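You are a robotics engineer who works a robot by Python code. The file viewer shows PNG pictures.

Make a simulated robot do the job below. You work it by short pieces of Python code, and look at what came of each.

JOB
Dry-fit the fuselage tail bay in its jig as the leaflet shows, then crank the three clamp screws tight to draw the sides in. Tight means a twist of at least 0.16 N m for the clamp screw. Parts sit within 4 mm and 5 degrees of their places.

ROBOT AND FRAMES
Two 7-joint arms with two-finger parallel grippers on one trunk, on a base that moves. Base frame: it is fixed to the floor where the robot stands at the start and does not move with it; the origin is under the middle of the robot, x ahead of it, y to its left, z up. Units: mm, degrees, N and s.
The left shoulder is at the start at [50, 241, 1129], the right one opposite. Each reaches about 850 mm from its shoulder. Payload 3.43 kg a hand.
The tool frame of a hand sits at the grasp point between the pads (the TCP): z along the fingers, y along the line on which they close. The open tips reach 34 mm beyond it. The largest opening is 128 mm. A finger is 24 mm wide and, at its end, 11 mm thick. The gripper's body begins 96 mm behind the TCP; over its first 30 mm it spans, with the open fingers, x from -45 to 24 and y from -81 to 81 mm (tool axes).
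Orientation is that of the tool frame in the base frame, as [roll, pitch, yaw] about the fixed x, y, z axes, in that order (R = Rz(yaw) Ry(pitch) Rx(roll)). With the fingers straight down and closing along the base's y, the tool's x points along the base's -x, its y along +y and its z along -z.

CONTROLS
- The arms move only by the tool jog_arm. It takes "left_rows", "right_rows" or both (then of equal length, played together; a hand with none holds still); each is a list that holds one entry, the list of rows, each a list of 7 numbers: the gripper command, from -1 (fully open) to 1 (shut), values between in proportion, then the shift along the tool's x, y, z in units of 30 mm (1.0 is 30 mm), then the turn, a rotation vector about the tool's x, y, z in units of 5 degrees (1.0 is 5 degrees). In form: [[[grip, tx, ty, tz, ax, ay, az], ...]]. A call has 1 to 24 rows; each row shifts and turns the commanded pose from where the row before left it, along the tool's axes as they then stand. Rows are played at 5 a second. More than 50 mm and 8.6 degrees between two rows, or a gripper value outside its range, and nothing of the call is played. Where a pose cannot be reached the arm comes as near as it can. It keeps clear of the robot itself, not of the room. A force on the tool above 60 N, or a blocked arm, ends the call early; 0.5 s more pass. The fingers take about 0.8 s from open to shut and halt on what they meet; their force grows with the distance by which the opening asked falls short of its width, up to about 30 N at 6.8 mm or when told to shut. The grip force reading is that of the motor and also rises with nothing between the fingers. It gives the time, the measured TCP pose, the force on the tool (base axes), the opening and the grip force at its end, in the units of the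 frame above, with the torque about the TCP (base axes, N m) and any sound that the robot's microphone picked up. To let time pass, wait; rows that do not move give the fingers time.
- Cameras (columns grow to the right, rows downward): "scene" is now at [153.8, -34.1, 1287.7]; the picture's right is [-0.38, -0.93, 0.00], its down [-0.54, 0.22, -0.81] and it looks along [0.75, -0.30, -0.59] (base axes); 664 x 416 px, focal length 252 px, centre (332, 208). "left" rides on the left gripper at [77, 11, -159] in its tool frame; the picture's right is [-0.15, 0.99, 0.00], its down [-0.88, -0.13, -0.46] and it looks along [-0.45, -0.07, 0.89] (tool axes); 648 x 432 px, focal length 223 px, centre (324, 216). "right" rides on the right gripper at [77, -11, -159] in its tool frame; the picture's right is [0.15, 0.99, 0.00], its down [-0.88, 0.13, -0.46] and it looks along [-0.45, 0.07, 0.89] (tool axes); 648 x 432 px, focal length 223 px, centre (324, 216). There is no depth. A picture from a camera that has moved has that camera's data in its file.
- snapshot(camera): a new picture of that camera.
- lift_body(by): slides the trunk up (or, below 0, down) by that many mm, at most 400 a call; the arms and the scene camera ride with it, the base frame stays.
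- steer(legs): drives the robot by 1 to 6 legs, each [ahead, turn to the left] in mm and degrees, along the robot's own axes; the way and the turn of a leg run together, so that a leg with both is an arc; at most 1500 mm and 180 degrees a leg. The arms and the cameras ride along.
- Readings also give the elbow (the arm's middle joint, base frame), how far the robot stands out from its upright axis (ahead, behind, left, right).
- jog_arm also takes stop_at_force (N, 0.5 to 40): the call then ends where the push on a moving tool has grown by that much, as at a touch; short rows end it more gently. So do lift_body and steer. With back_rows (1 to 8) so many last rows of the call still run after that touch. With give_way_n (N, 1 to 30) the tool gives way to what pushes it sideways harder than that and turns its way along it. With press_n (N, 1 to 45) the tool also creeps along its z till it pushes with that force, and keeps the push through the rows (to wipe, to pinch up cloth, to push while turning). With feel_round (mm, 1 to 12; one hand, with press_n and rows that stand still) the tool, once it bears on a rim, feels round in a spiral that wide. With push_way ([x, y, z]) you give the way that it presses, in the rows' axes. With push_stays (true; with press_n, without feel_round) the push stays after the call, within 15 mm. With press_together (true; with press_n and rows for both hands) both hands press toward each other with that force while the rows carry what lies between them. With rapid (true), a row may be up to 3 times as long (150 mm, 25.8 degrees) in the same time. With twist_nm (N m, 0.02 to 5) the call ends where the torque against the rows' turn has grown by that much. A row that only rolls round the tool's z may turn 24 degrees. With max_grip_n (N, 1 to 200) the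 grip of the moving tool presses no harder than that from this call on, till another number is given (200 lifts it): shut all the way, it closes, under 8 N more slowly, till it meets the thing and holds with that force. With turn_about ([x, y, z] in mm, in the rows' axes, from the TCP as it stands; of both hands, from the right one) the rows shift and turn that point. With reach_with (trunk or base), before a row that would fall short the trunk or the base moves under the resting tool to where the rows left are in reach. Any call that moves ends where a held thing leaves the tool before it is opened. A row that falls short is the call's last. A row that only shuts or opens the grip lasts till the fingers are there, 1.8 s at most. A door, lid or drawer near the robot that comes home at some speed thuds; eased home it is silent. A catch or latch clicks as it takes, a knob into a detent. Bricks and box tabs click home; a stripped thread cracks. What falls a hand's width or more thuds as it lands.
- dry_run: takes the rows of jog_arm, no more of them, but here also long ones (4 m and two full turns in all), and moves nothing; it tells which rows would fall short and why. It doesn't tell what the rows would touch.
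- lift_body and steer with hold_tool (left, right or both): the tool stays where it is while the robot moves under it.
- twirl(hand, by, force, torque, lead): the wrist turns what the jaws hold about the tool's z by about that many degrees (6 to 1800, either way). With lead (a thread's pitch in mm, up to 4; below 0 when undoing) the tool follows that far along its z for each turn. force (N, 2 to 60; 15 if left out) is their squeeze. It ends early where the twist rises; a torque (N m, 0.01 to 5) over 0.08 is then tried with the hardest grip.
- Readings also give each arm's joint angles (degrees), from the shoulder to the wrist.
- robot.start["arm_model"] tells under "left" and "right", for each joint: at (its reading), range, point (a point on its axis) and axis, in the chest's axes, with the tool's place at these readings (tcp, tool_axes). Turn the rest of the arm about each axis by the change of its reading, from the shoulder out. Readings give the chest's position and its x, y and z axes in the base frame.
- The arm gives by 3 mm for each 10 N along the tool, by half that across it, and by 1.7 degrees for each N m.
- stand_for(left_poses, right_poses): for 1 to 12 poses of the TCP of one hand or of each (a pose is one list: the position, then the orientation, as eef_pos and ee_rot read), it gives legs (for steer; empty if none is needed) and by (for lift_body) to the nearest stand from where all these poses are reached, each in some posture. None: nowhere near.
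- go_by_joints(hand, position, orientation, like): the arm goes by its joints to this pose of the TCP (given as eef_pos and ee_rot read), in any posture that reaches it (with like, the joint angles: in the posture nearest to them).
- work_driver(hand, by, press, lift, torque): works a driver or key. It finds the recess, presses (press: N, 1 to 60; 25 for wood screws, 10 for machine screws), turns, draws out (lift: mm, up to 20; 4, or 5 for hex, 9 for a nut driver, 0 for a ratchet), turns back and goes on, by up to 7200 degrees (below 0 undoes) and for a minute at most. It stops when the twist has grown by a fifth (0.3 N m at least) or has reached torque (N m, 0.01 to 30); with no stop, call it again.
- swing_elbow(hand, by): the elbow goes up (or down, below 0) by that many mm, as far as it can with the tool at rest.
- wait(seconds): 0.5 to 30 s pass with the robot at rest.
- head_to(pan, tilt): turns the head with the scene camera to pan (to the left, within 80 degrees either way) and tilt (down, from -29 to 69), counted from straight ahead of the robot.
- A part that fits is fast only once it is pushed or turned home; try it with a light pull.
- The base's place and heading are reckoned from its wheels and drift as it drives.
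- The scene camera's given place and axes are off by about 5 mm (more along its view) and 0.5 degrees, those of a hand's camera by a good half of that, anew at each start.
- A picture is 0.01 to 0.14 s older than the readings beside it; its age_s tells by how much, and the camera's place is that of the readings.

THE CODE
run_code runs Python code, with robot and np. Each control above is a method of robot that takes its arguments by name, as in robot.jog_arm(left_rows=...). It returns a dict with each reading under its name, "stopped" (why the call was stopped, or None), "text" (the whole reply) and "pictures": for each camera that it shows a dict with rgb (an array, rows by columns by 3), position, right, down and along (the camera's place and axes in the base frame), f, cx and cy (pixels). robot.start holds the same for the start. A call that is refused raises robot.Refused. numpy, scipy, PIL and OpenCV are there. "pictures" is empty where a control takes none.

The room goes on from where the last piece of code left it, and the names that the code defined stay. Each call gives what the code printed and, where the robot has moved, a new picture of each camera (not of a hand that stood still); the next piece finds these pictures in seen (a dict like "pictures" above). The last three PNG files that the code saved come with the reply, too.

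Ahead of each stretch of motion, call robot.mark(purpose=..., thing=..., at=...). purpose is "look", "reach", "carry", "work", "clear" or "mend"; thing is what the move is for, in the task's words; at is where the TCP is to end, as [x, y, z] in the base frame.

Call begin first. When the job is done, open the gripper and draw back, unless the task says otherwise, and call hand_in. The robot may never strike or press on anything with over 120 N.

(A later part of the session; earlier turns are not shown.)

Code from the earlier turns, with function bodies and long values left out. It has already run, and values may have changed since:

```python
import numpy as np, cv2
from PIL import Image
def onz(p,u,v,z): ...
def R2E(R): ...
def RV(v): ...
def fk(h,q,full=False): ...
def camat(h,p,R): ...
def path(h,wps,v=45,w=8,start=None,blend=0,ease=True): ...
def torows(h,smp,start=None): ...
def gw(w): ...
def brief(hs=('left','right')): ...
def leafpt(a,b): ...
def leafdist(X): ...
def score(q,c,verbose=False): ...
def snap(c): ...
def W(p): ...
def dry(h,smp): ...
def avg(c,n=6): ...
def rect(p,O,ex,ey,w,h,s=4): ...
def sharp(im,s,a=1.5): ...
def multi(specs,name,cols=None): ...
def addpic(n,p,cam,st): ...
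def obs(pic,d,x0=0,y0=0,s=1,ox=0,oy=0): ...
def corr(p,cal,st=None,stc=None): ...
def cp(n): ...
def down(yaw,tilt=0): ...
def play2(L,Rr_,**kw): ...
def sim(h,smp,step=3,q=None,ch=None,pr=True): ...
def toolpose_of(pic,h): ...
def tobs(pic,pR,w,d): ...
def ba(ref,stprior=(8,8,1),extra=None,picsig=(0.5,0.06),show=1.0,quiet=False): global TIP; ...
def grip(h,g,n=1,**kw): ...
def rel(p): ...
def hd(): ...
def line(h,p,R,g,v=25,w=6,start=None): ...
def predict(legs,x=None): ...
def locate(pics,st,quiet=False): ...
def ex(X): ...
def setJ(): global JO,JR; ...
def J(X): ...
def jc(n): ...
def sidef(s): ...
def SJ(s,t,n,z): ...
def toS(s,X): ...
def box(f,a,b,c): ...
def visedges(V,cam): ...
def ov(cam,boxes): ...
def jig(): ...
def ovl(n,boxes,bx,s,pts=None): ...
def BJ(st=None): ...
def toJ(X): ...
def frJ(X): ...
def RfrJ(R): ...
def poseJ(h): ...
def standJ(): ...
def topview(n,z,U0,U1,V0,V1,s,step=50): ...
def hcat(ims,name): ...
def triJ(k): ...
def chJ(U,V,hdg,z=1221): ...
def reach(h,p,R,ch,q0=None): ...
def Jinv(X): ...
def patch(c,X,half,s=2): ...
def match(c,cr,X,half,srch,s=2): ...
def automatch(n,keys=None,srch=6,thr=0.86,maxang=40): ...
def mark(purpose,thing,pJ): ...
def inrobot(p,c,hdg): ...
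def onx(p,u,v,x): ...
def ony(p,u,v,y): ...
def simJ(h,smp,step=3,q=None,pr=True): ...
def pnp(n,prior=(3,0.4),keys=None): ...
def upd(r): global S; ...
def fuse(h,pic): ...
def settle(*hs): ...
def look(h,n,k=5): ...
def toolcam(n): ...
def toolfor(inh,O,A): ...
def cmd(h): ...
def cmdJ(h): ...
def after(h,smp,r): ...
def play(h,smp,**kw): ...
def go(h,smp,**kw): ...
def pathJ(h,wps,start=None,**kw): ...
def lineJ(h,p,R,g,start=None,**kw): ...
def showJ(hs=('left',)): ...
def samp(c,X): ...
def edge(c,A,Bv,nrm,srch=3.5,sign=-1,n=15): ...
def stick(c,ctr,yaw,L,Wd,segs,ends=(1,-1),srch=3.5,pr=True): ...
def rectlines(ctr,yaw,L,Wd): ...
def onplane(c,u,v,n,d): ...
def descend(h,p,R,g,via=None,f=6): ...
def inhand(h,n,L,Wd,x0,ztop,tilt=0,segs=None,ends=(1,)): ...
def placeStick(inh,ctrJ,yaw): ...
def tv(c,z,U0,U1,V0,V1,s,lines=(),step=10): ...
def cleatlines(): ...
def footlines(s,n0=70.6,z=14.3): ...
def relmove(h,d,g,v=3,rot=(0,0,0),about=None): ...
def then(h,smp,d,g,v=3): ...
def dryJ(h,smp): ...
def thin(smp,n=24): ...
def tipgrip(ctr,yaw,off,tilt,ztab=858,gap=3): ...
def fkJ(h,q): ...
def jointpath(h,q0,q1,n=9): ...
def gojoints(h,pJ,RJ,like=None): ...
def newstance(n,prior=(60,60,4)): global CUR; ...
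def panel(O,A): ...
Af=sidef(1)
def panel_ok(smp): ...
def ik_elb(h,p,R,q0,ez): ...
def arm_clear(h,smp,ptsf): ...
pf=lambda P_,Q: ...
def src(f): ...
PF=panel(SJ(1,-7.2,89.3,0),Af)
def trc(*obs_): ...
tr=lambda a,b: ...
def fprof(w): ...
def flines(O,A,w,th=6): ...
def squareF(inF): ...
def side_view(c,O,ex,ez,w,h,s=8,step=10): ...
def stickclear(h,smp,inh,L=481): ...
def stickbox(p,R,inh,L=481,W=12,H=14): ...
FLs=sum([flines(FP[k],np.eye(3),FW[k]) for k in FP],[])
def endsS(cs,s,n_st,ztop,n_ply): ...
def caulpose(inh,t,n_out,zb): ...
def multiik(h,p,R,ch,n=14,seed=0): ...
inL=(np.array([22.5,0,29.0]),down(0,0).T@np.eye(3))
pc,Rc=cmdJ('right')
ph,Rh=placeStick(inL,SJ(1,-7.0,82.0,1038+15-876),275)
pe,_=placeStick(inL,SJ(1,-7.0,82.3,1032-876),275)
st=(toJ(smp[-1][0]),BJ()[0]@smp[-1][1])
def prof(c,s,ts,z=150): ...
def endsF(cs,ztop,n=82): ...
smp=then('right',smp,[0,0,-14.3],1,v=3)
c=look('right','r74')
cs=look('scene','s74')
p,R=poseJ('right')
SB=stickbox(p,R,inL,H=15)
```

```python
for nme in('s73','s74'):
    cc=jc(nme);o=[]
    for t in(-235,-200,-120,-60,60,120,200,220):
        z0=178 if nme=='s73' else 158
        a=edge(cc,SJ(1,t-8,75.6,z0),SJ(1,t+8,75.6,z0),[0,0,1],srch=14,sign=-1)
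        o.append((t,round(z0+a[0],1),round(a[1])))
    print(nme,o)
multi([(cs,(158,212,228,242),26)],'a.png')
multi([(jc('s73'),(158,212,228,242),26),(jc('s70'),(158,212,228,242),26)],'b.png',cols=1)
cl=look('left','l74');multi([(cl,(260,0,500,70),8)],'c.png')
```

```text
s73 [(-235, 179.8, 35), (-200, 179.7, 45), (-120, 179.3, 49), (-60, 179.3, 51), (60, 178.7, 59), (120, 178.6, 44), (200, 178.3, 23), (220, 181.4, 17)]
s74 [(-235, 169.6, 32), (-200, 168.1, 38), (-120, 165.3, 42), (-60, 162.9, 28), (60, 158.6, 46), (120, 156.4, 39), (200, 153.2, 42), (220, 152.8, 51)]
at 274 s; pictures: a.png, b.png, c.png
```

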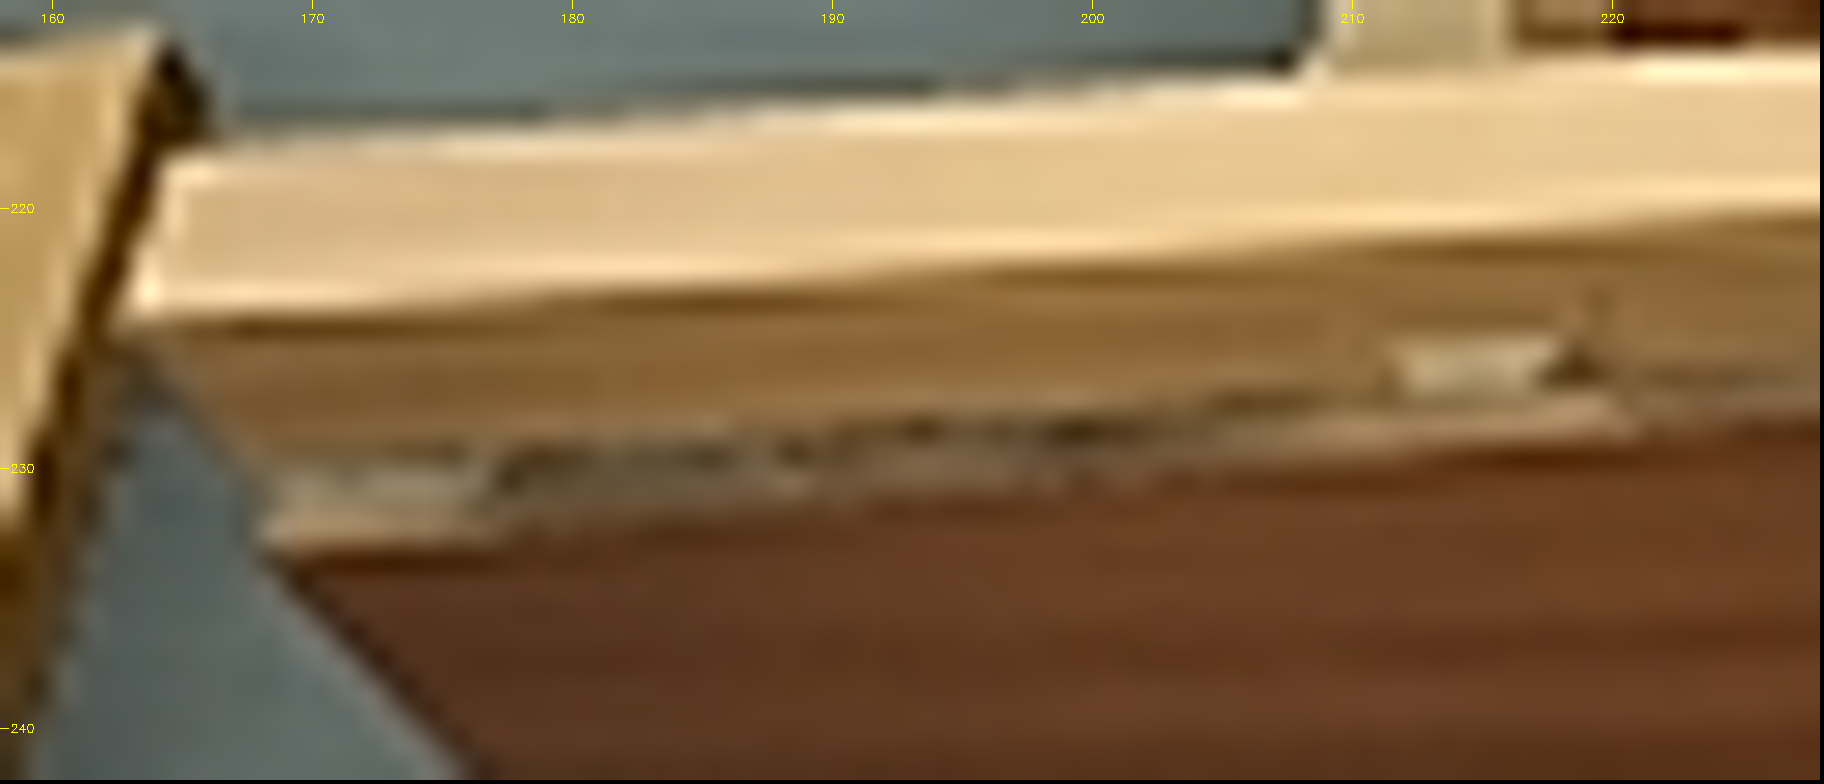

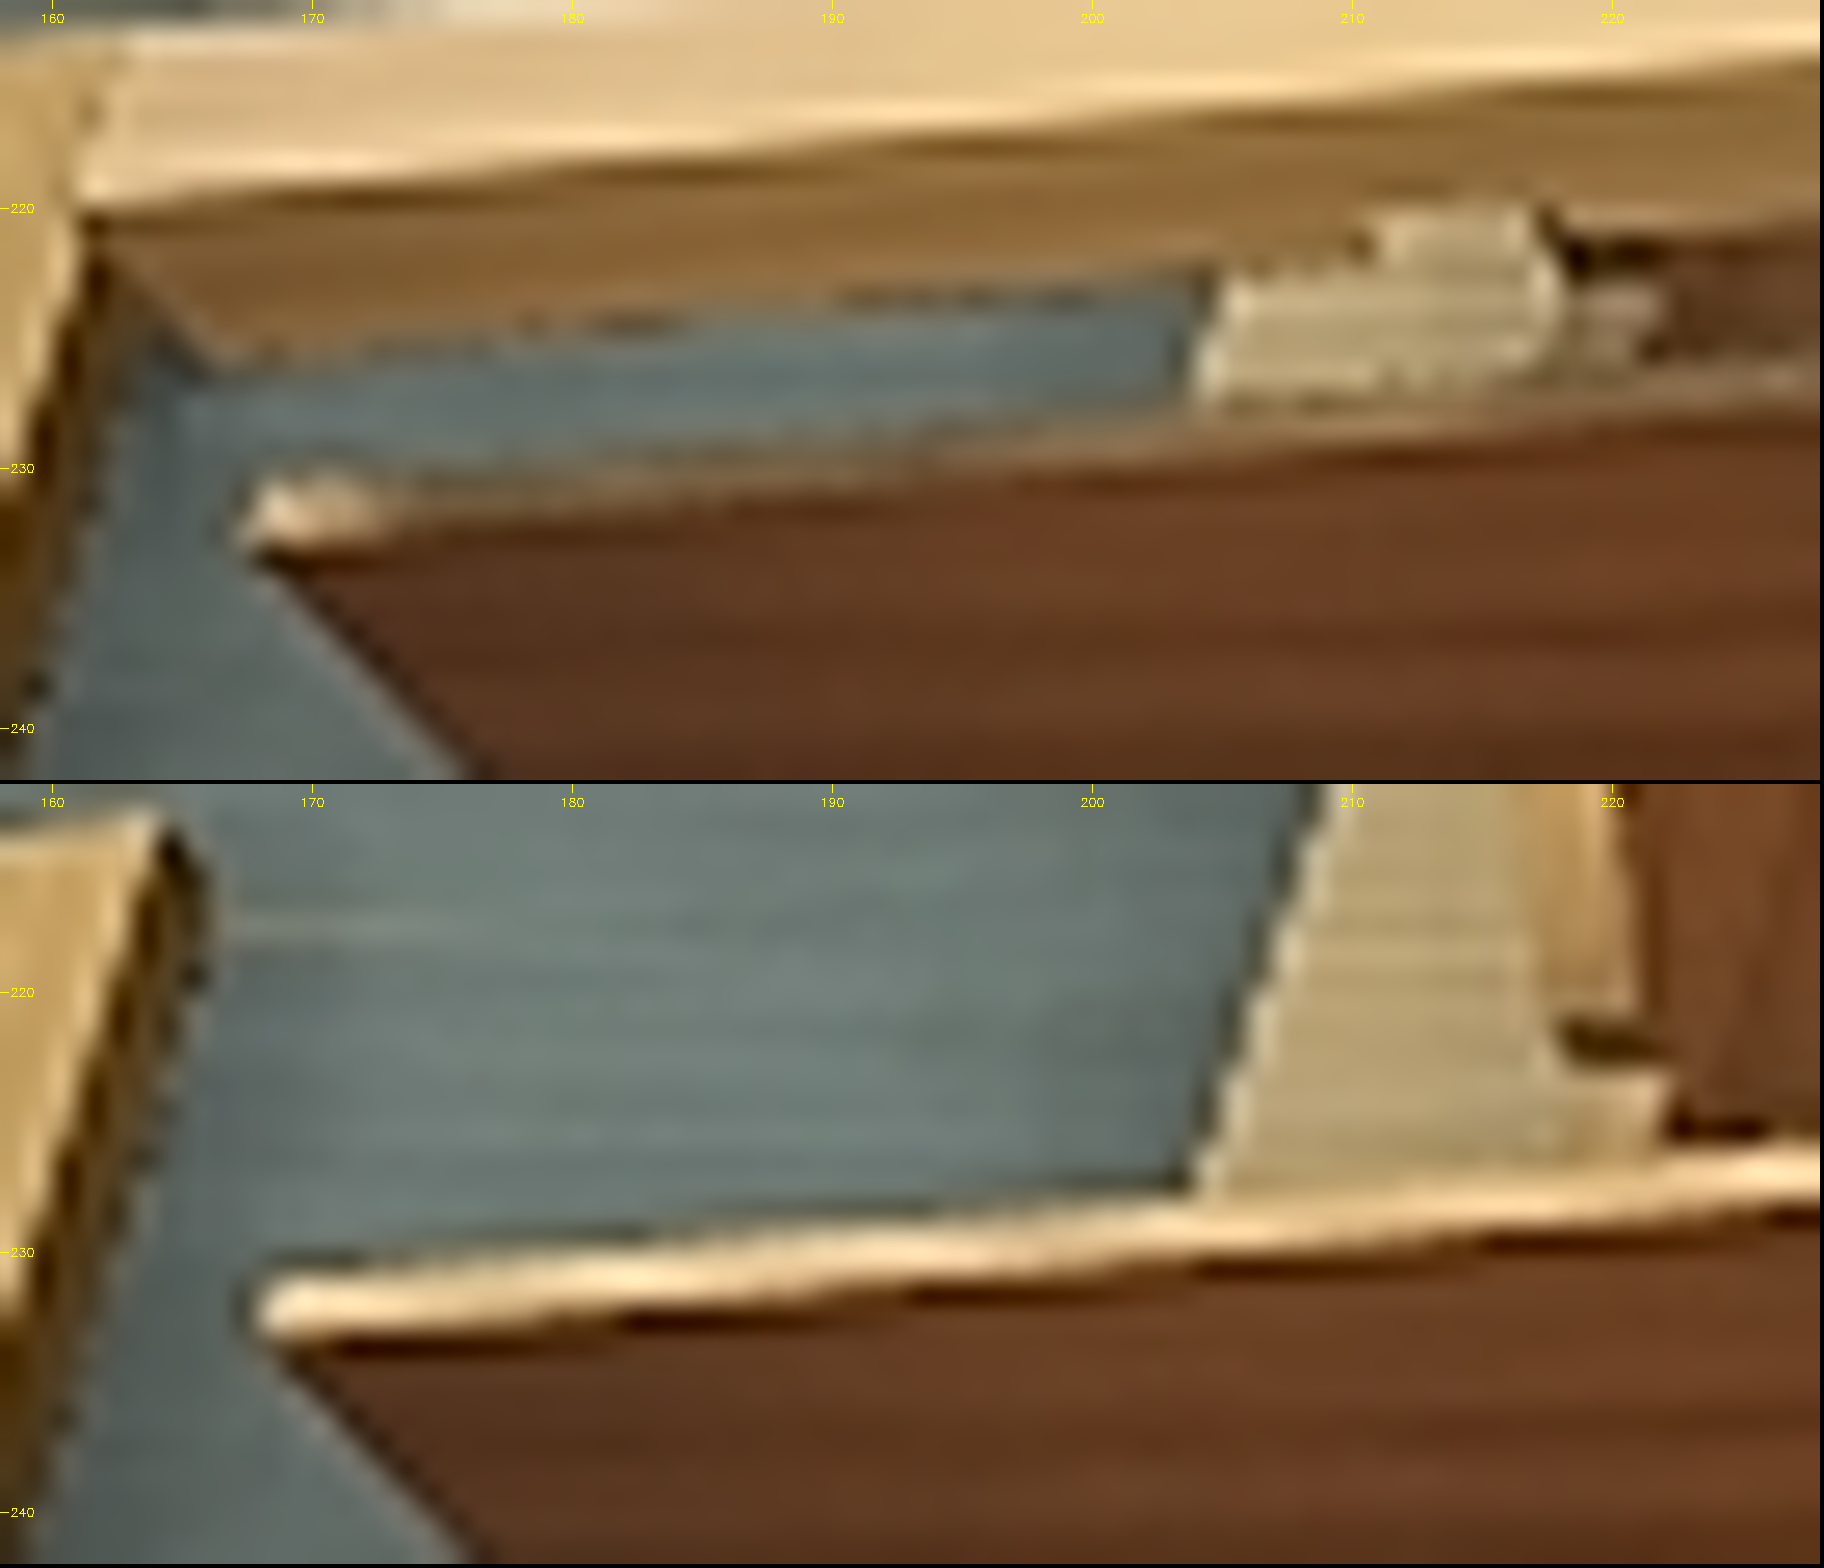

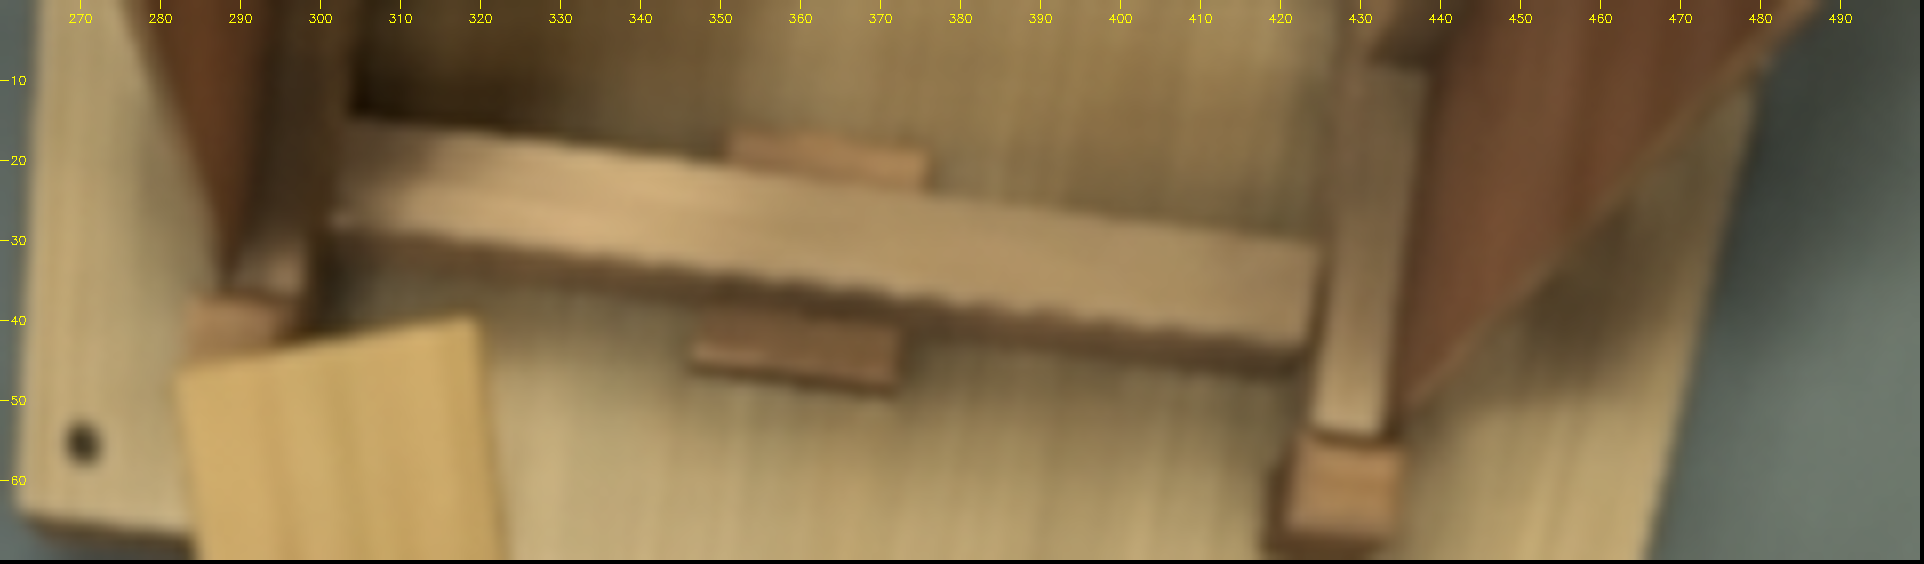

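```python
p,R=cmdJ('right')
mark('mend','longeron',p)
Qz=RV([0,0,-0.25]);Qp=RV(Af[:,1]*1.7)
print('big end dz',(Qp@(-Af[:,0]*240))[2],'big end dn',(Qz@(-Af[:,0]*240))@Af[:,1])
p1=p+[0,0,3.2];p2=p1-Af[:,1]*0.8+Af[:,0]*1.5
tip=p2+np.array([0,0,-34.]);p3=tip+Qp@(p2-tip)+[0,0,-1.0];p4=p3+[0,0,-2.6]
smp=lineJ('right',p1,R,1,v=1.7)
smp+=lineJ('right',p2,Qz@R,1,v=0.9,start=(p1,R))
smp+=lineJ('right',p3,Qp@Qz@R,1,v=3,w=0.6,start=(p2,Qz@R))
smp+=lineJ('right',p4,Qp@Qz@R,1,v=1.4,start=(p3,Qp@Qz@R))
go('right',smp);showJ(('right',))
c=look('right','r75');cs=look('scene','s75');p,R=poseJ('right')
prof(c,1,(-115,-90,-60,-35))
def topz(cc,z0,n=75.0,s=1):
    o=[]
    for t in(-235,-200,-120,-60,60,120,200,220):
        a=edge(cc,SJ(s,t-8,n,z0),SJ(s,t+8,n,z0),[0,0,1],srch=12,sign=-1);o.append((t,round(z0+a[0],1)))
    print(o)
topz(cs,158)
multi([(cs,(155,210,235,250),12),(cs,(405,185,485,225),12),(cs,(300,195,360,230),14),(c,(310,0,380,60),8)],'a.png',cols=2)
```

```text
big end dz -7.119898580426582 big end dn -1.0471942283391749
 dev right [2.54 0.16 0.34] [-0.63  0.15  0.2 ]
t 276.2 stopped: 
  right J [  71.8   22.  1062.2] [179.8   1.  -85. ] F [-0.2 -0.6  0.7] T [-0.3, -0.02, 0.0] w 10.9 30.5 q [108, 0, -95, 88, -73, 87, -24] elb [ 189.  295. 1314.]
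      66  67  68  69  70  71  72  73  74  75  76  77  78  79  80  81  82  83  84  85  86  87  88  89  90  91  92  93  94  95  96  97  98  99
-115 136 130 130 133 132 129 130 128 122 177 223 222 224 226 225 222 221 223 223 223 222 221 171 115 118 120 122 123  92  62  90 100  99 101
 -90 126 120 120 118 115 114 112 112 114 167 217 218 218 221 220 216 213 215 217 217 216 213 165 113 113 115 117 123 118 111 107 106 113 116
 -60 128 124 123 123 120 120 117 114 117 159 208 212 210 213 214 211 207 207 210 211 213 209 162 123 121 119 117 113 100  82  76  77  84  83
 -35 121 123 120 117 119 117 116 118 121 155 203 210 208 211 213 212 208 205 205 206 210 208 160 118 123 123 120 108  85  59  53  53  53  46
[-65.9  96.  346.7]
[(-235, 168.8), (-200, 167.4), (-120, 164.4), (-60, 161.9), (60, 157.5), (120, 155.5), (200, 152.3), (220, 151.4)]
at 276 s; pictures: scene, a.png
```

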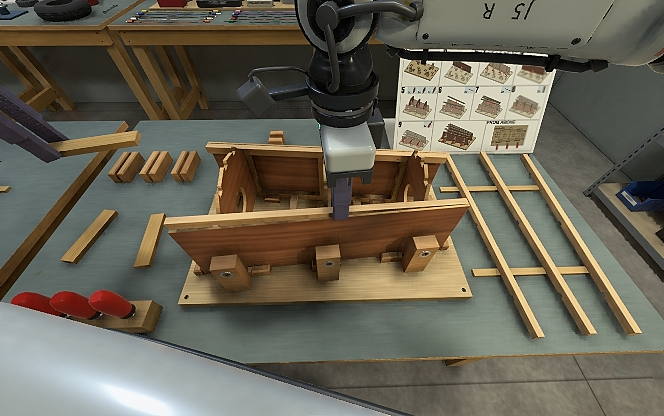

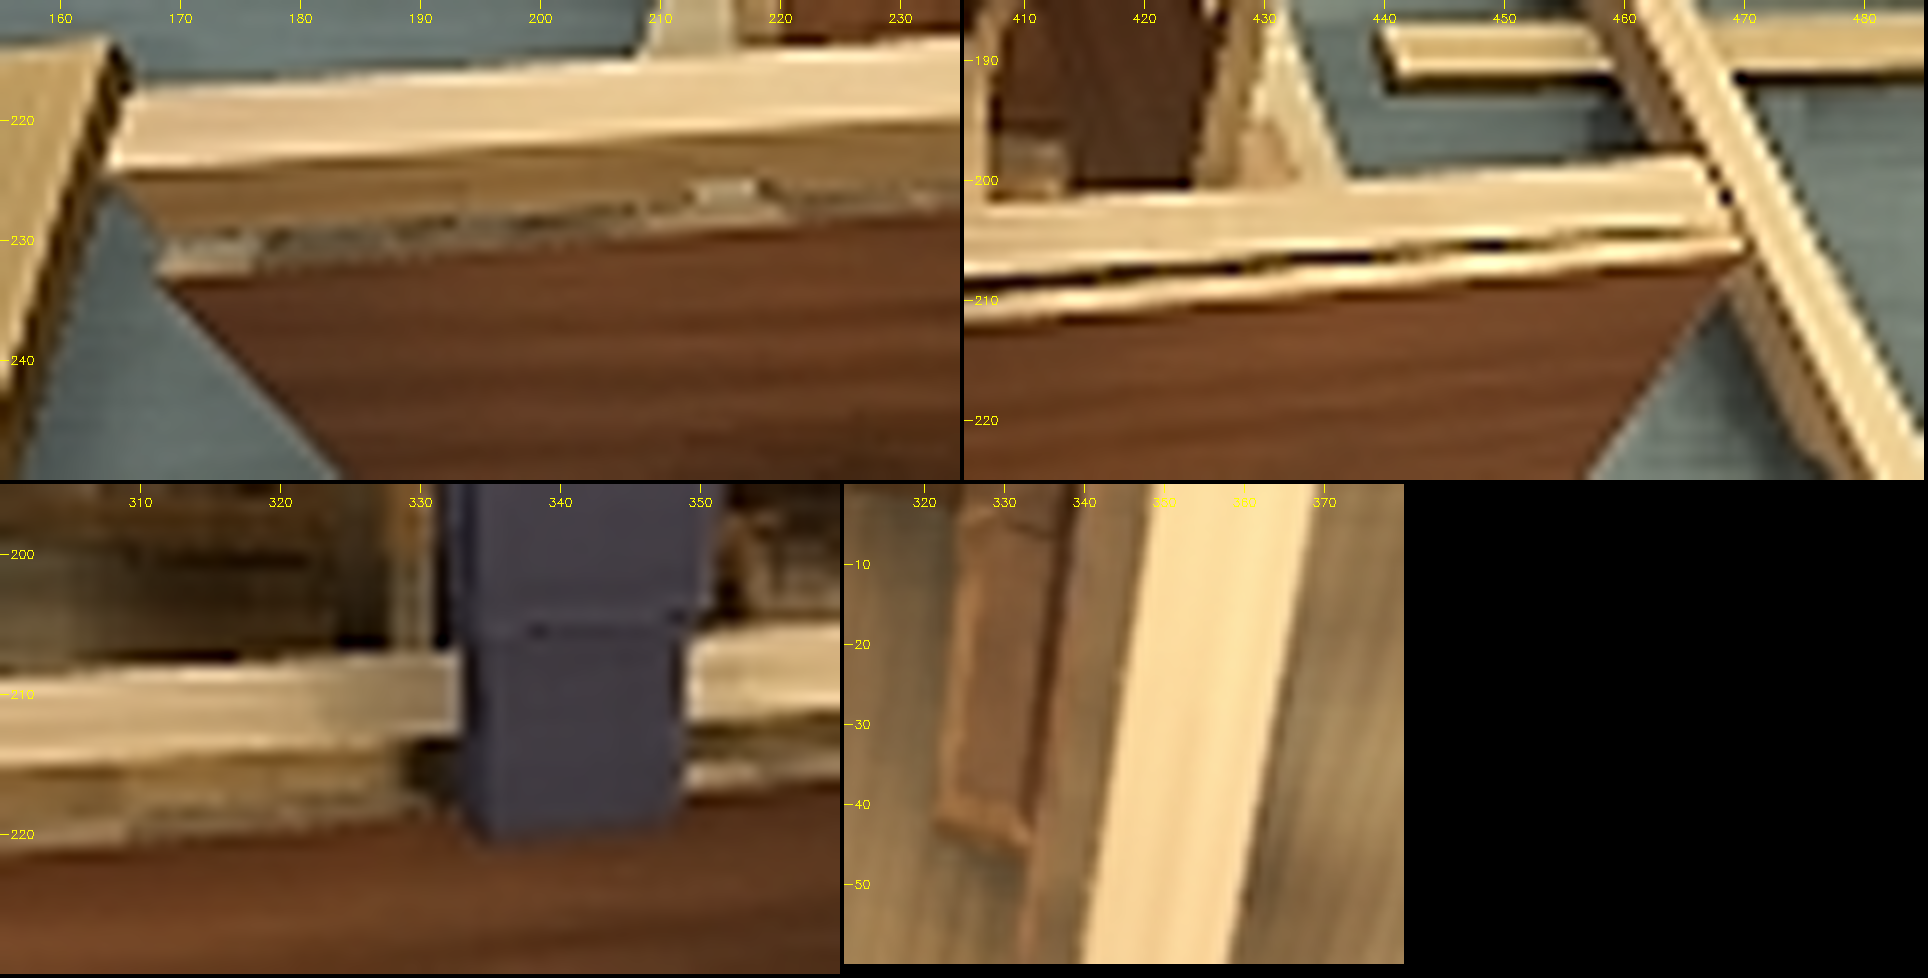

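```python
p,R=cmdJ('right')
Qz=RV([0,0,-0.15]);Qp=RV(Af[:,1]*1.6)
p1=p+[0,0,5.5];tip=p1+np.array([0,0,-34.]);p2=tip+Qp@(p1-tip)+[0,0,4.5]-Af[:,1]*2.0+Af[:,0]*1.0
smp=lineJ('right',p1,R,1,v=2.8)
smp+=lineJ('right',p2,Qp@Qz@R,1,v=1.8,w=0.6,start=(p1,R))
go('right',smp);showJ(('right',))
c=look('right','r76');cs=look('scene','s76');p,R=poseJ('right')
prof(c,1,(-115,-90,-60,-35))
topz(cs,168,73.5)
multi([(cs,(155,205,235,245),12),(cs,(405,185,485,225),12),(cs,(300,195,360,230),14),(c,(310,0,380,60),8)],'a.png',cols=2)
```

```text
dev right [0.49 1.83 1.22] [ 0.42 -0.08 -0.12]
t 277.6 stopped: 
  right J [  68.6   23.6 1073.2] [-179.9    3.4  -85.4] F [-0.2 -0.2 -0.7] T [0.01, 0.0, 0.01] w 10.9 30.2 q [109, -1, -95, 86, -72, 89, -25] elb [ 187.  285. 1322.]
      66  67  68  69  70  71  72  73  74  75  76  77  78  79  80  81  82  83  84  85  86  87  88  89  90  91  92  93  94  95  96  97  98  99
-115 128 130 127 125 134 192 216 215 218 219 217 214 213 214 215 214 214 214 176 100  77  78  87 118 125 125 115  76  87 101 100  98  99 105
 -90 114 112 111 112 122 181 213 212 213 216 214 209 206 209 211 211 210 209 178 128 117 117 113 113 116 116 112 104 103 102 109 113 112 115
 -60 126 124 123 122 122 166 205 206 205 208 210 207 203 203 206 208 208 207 185 138 119 119 117 115 116 112 102  77  65  66  70  73  76  84
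 -35 113 114 114 111 116 159 203 208 206 208 211 210 206 203 204 206 209 213 194 134  95  92  99 121 130 127 113  73  50  51  49  41  40  49
[-70.8  91.7 354.2]
[(-235, 172.8), (-200, 172.7), (-120, 172.2), (-60, 171.8), (60, 171.4), (120, 170.7), (200, 169.1), (220, 169.1)]
at 278 s; pictures: scene, right, a.png
```

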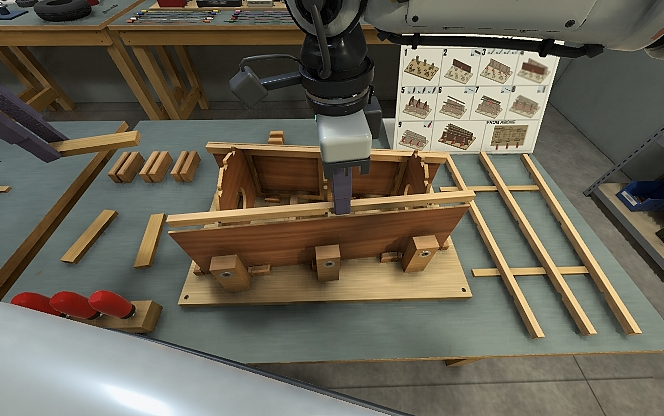

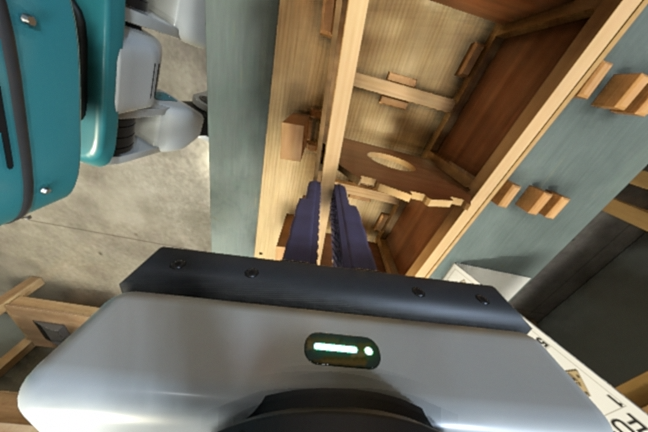

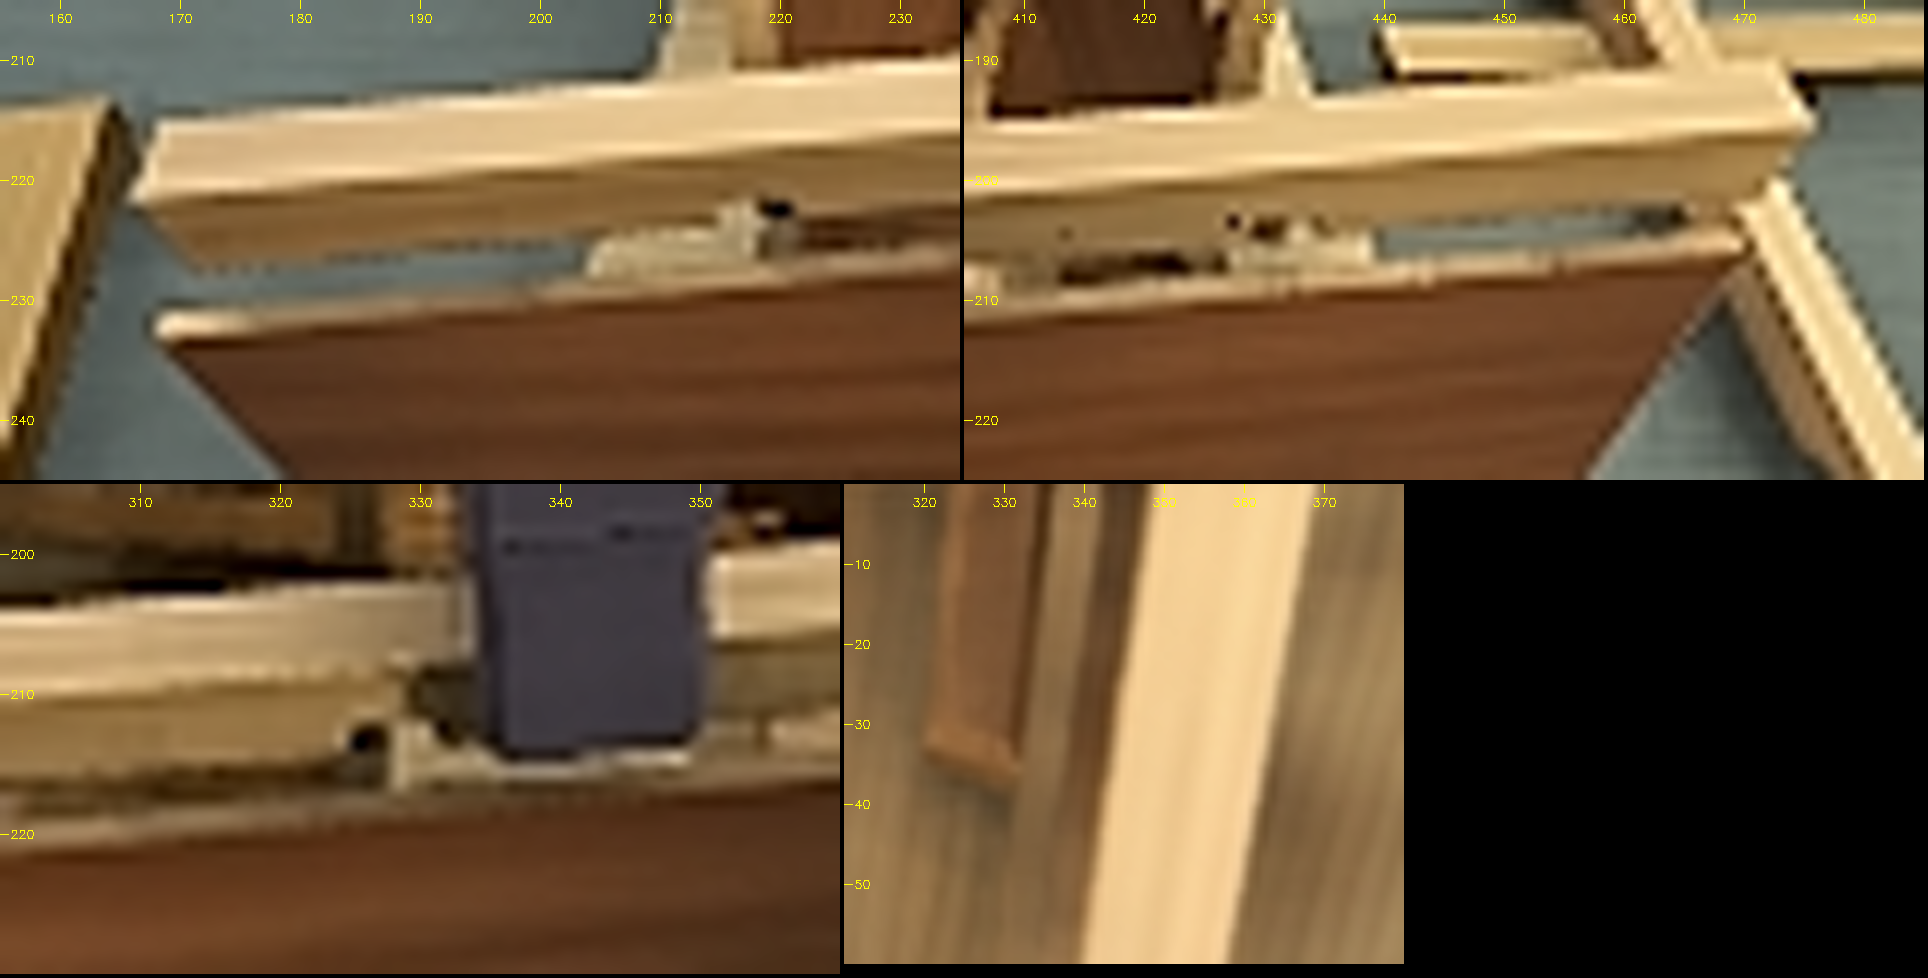

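```python
def onN(c,u,v,n,s=1):
    A=sidef(s);X=onplane(c,u,v,A[:,1],SJ(s,0,n,0)@A[:,1]);return np.round(toS(s,X),1)
c70=jc('s70')
multi([(cs,(205,213,235,233),20),(cs,(315,203,345,223),20),(cs,(415,195,445,215),20),(c70,(205,213,235,233),20),(c70,(315,203,345,223),20),(c70,(415,195,445,215),20)],'a.png',cols=3)
a=side_view(cs,SJ(1,-260,84,140),Af[:,0],[0,0,1],240,45,8);b=side_view(cs,SJ(1,-20,84,140),Af[:,0],[0,0,1],270,45,7)
Image.fromarray(a).save('b.png');Image.fromarray(b).save('c.png')
```

```text
at 278 s; pictures: a.png, b.png, c.png
```

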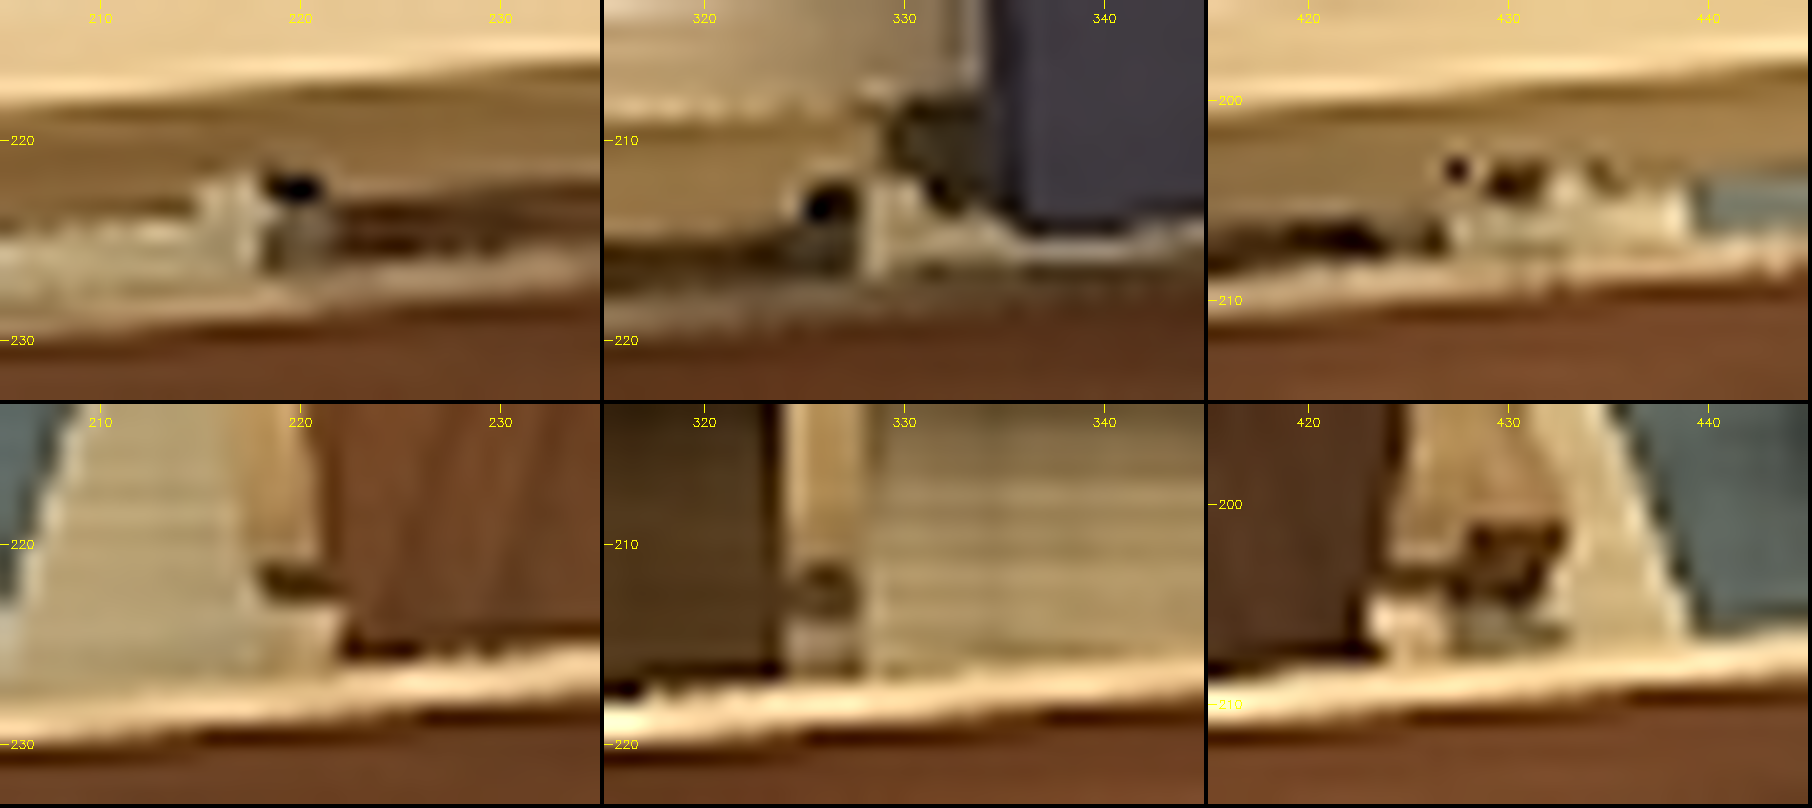

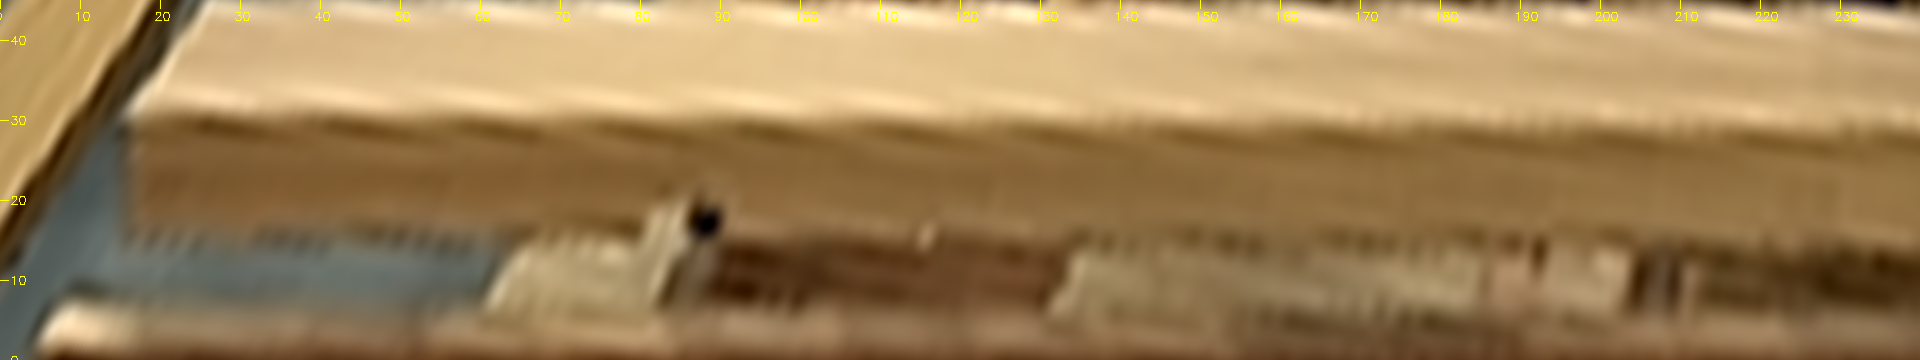

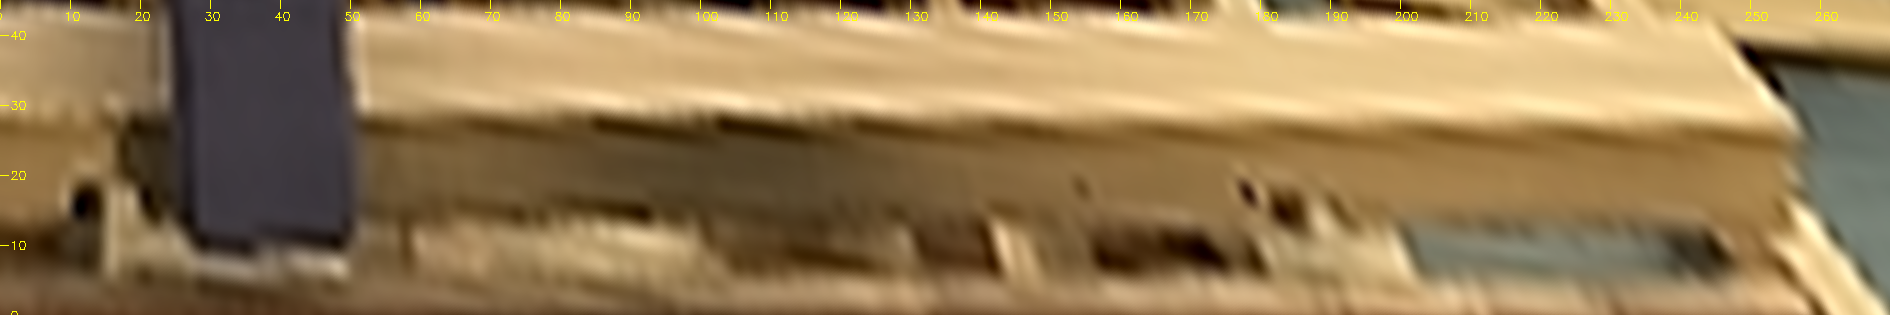

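```python
print('wall feet (z=140)',[np.round(toS(1,onz(c70,*q,1016)),1).tolist() for q in((220.2,223),(326,213.9),(429.3,205.2))])
print('wall tops (z=149)',[np.round(toS(1,onz(c70,*q,1025)),1).tolist() for q in((219,220.9),(326,210.8),(430.4,200.8))])
print('ply inner top',[np.round(toS(1,onz(c70,*q,1026)),1).tolist() for q in((220,226.3),(326,216.7),(430,207.4))])
print('notches',[onN(cs,*q,84).tolist() for q in((214.7,223),(221.5,222.7),(324.8,213),(331,213),(428.6,204),(434.3,203.5))])
print('ends',onN(cs,166,222,84),onN(cs,475.8,195.5,84))
```

```text
wall feet (z=140) [[-178.8, 72.2, 140.0], [-7.3, 73.3, 140.0], [170.4, 74.8, 140.0]]
wall tops (z=149) [[-177.3, 74.6, 149.0], [-7.2, 73.7, 149.0], [170.3, 72.5, 149.0]]
ply inner top [[-173.7, 86.0, 150.0], [-8.5, 86.3, 150.0], [163.9, 86.9, 150.0]]
notches [[-179.5, 84.0, 157.1], [-169.6, 84.0, 156.2], [-10.1, 84.0, 157.0], [-0.2, 84.0, 155.5], [160.7, 84.0, 155.8], [170.4, 84.0, 155.8]]
ends [-244.5   84.   170.3] [236.6  84.  167.2]
at 278 s; pictures: none, as the robot has not moved
```

```python
p,R=cmdJ('right')
Qp=RV(Af[:,1]*0.3)
tip=p+np.array([0,0,-34.]);p2=tip+Qp@(p-tip)+[0,0,-2.5]+Af[:,1]*1.3-Af[:,0]*2.6
smp=lineJ('right',p2,Qp@R,1,v=1.4,w=0.6)
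smp=then('right',smp,[0,0,-4.5],1,v=1.6)
go('right',smp);showJ(('right',))
c=look('right','r77');cs=look('scene','s77');p,R=poseJ('right')
prof(c,1,(-115,-90,-60,-35))
topz(cs,163,73.5)
def endsTop(cs,zl,zr,n=79):
    e=[edge(cs,SJ(1,-7+sg*240.5,n-4,z),SJ(1,-7+sg*240.5,n+4,z),Af[:,0]*sg,srch=7,sign=-1) for sg,z in((-1,zl),(1,zr))]
    print('ends',-247.5-e[0][0],233.5+e[1][0],'centre',round(-7+(e[1][0]-e[0][0])/2,1),round(e[0][1]),round(e[1][1]))
endsTop(jc('s76'),171,168,78);endsTop(cs,163,163)
multi([(cs,(155,205,235,245),12),(cs,(405,185,485,225),12),(cs,(300,195,360,230),14),(c,(310,0,380,60),8)],'a.png',cols=2)
```

```text
dev right [-0.03  0.06  0.14] [-0.03 -0.06 -0.09]
t 279.1 stopped: 
  right J [  69.8   19.8 1065.6] [-180.     3.4  -85.4] F [ 0.4  0.3 -0.1] T [0.02, 0.0, -0.02] w 10.9 29.9 q [108, -2, -96, 86, -73, 89, -24] elb [ 190.  285. 1318.]
      66  67  68  69  70  71  72  73  74  75  76  77  78  79  80  81  82  83  84  85  86  87  88  89  90  91  92  93  94  95  96  97  98  99
-115 124 127 126 121 122 119 146 210 214 216 218 218 215 213 214 215 214 214 214 176  95  81 104 122 124 126  94  62  86  98  99  99 100 106
 -90 114 113 111 111 112 112 138 200 211 210 213 214 210 207 208 210 211 210 210 180 123 113 113 117 119 119 108 105 106 106 111 115 114 117
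 -60 129 129 126 125 123 119 135 188 208 205 206 208 208 204 201 204 206 207 208 187 133 114 116 121 121 117  97  72  67  66  70  70  73  80
 -35 114 111 113 111 110 110 126 179 206 205 205 208 209 206 202 201 203 206 211 197 137  97 108 128 130 127 101  61  52  55  52  43  41  49
[-74.7  92.6 346.6]
[(-235, 163.2), (-200, 163.1), (-120, 162.6), (-60, 162.2), (60, 161.4), (120, 161.3), (200, 160.7), (220, 160.7)]
ends -244.29999999999998 236.49999999999994 centre -3.9 59 70
ends -248.69999999999996 232.39999999999998 centre -8.1 72 62
at 279 s; pictures: scene, right, a.png
```

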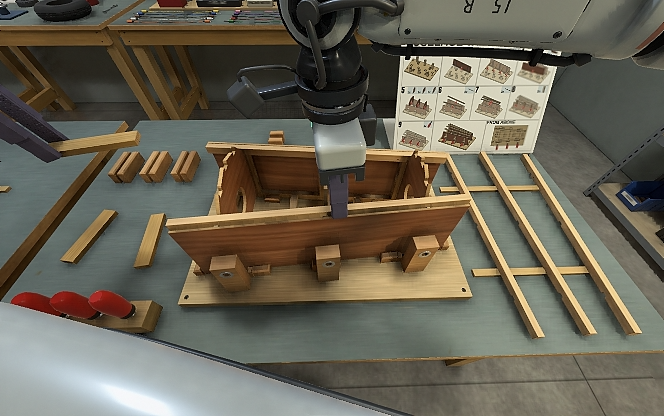

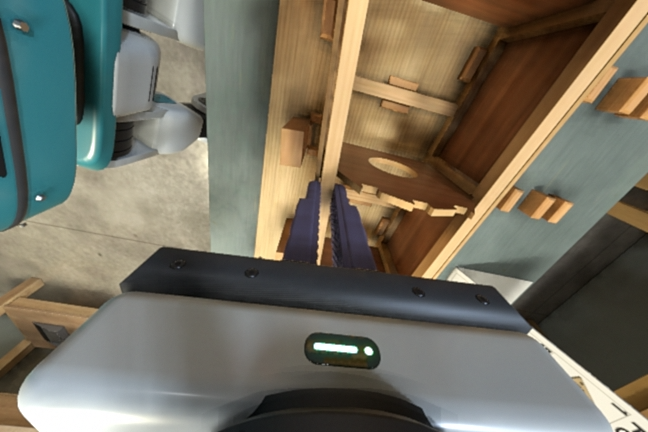

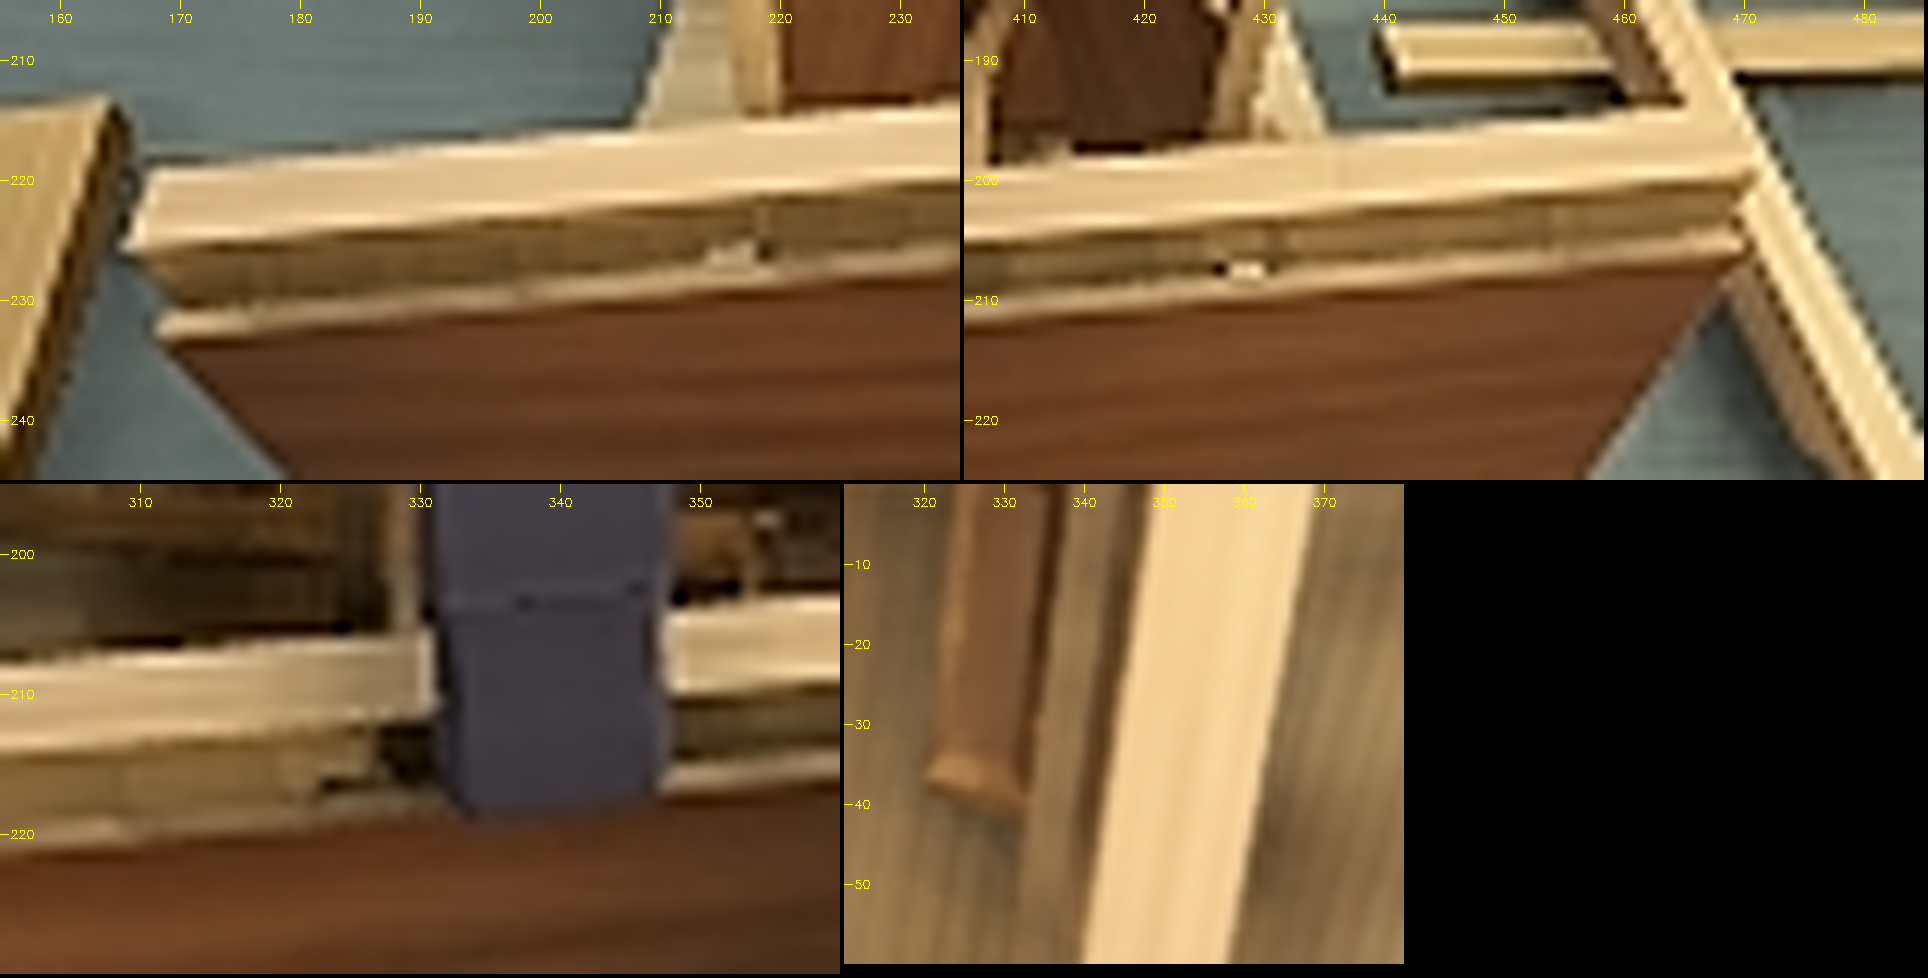

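```python
smp=relmove('right',Af[:,1]*3.2+Af[:,0]*0.6,1,v=1.2)
smp+=[smp[-1]]
smp=then('right',smp,[0,0,-4.0],1,v=1.4)
go('right',smp);showJ(('right',))
c=look('right','r78');cs=look('scene','s78');p,R=poseJ('right')
prof(c,1,(-115,-90,-60,-35))
topz(cs,159,75.5);endsTop(cs,158.5,158,81)
multi([(cs,(155,205,235,245),12),(cs,(405,185,485,225),12),(cs,(300,195,360,230),14),(c,(310,0,380,60),8)],'a.png',cols=2)
```

```text
dev right [-0.46  0.16  0.44] [-0.05 -0.    0.04]
t 280.7 stopped: 
  right J [  72.5   20.8 1061.9] [-180.     3.4  -85.4] F [-0.9 -0.4 -0.5] T [-0.0, 0.01, 0.05] w 10.9 30.3 q [108, -2, -96, 87, -73, 88, -24] elb [ 188.  280. 1317.]
      66  67  68  69  70  71  72  73  74  75  76  77  78  79  80  81  82  83  84  85  86  87  88  89  90  91  92  93  94  95  96  97  98  99
-115 126 124 127 128 122 118 117 107 101 115 191 213 212 215 216 213 210 211 212 211 210 211 181 114 109 111 113  90  69  91 100 102 104 107
 -90 117 115 114 112 110 111 110 110 108 117 181 209 207 209 211 208 204 203 206 208 206 206 179 114 110 112 112 103 106 105 104 109 115 114
 -60 128 124 125 124 122 122 119 118 119 124 171 203 201 202 204 205 201 198 200 203 204 205 184 130 119 117 113  96  76  70  69  72  72  72
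 -35 109 110 106 107 108 105 104 106 105 112 163 201 202 201 203 205 203 199 198 199 202 206 190 136 117 117 113  90  58  52  53  51  44  41
[-73.8  95.6 343. ]
[(-235, 158.1), (-200, 158.1), (-120, 157.7), (-60, 157.5), (60, 157.2), (120, 156.9), (200, 156.8), (220, 156.7)]
ends -248.89999999999998 236.19999999999996 centre -6.4 64 63
at 281 s; pictures: scene, right, a.png
```

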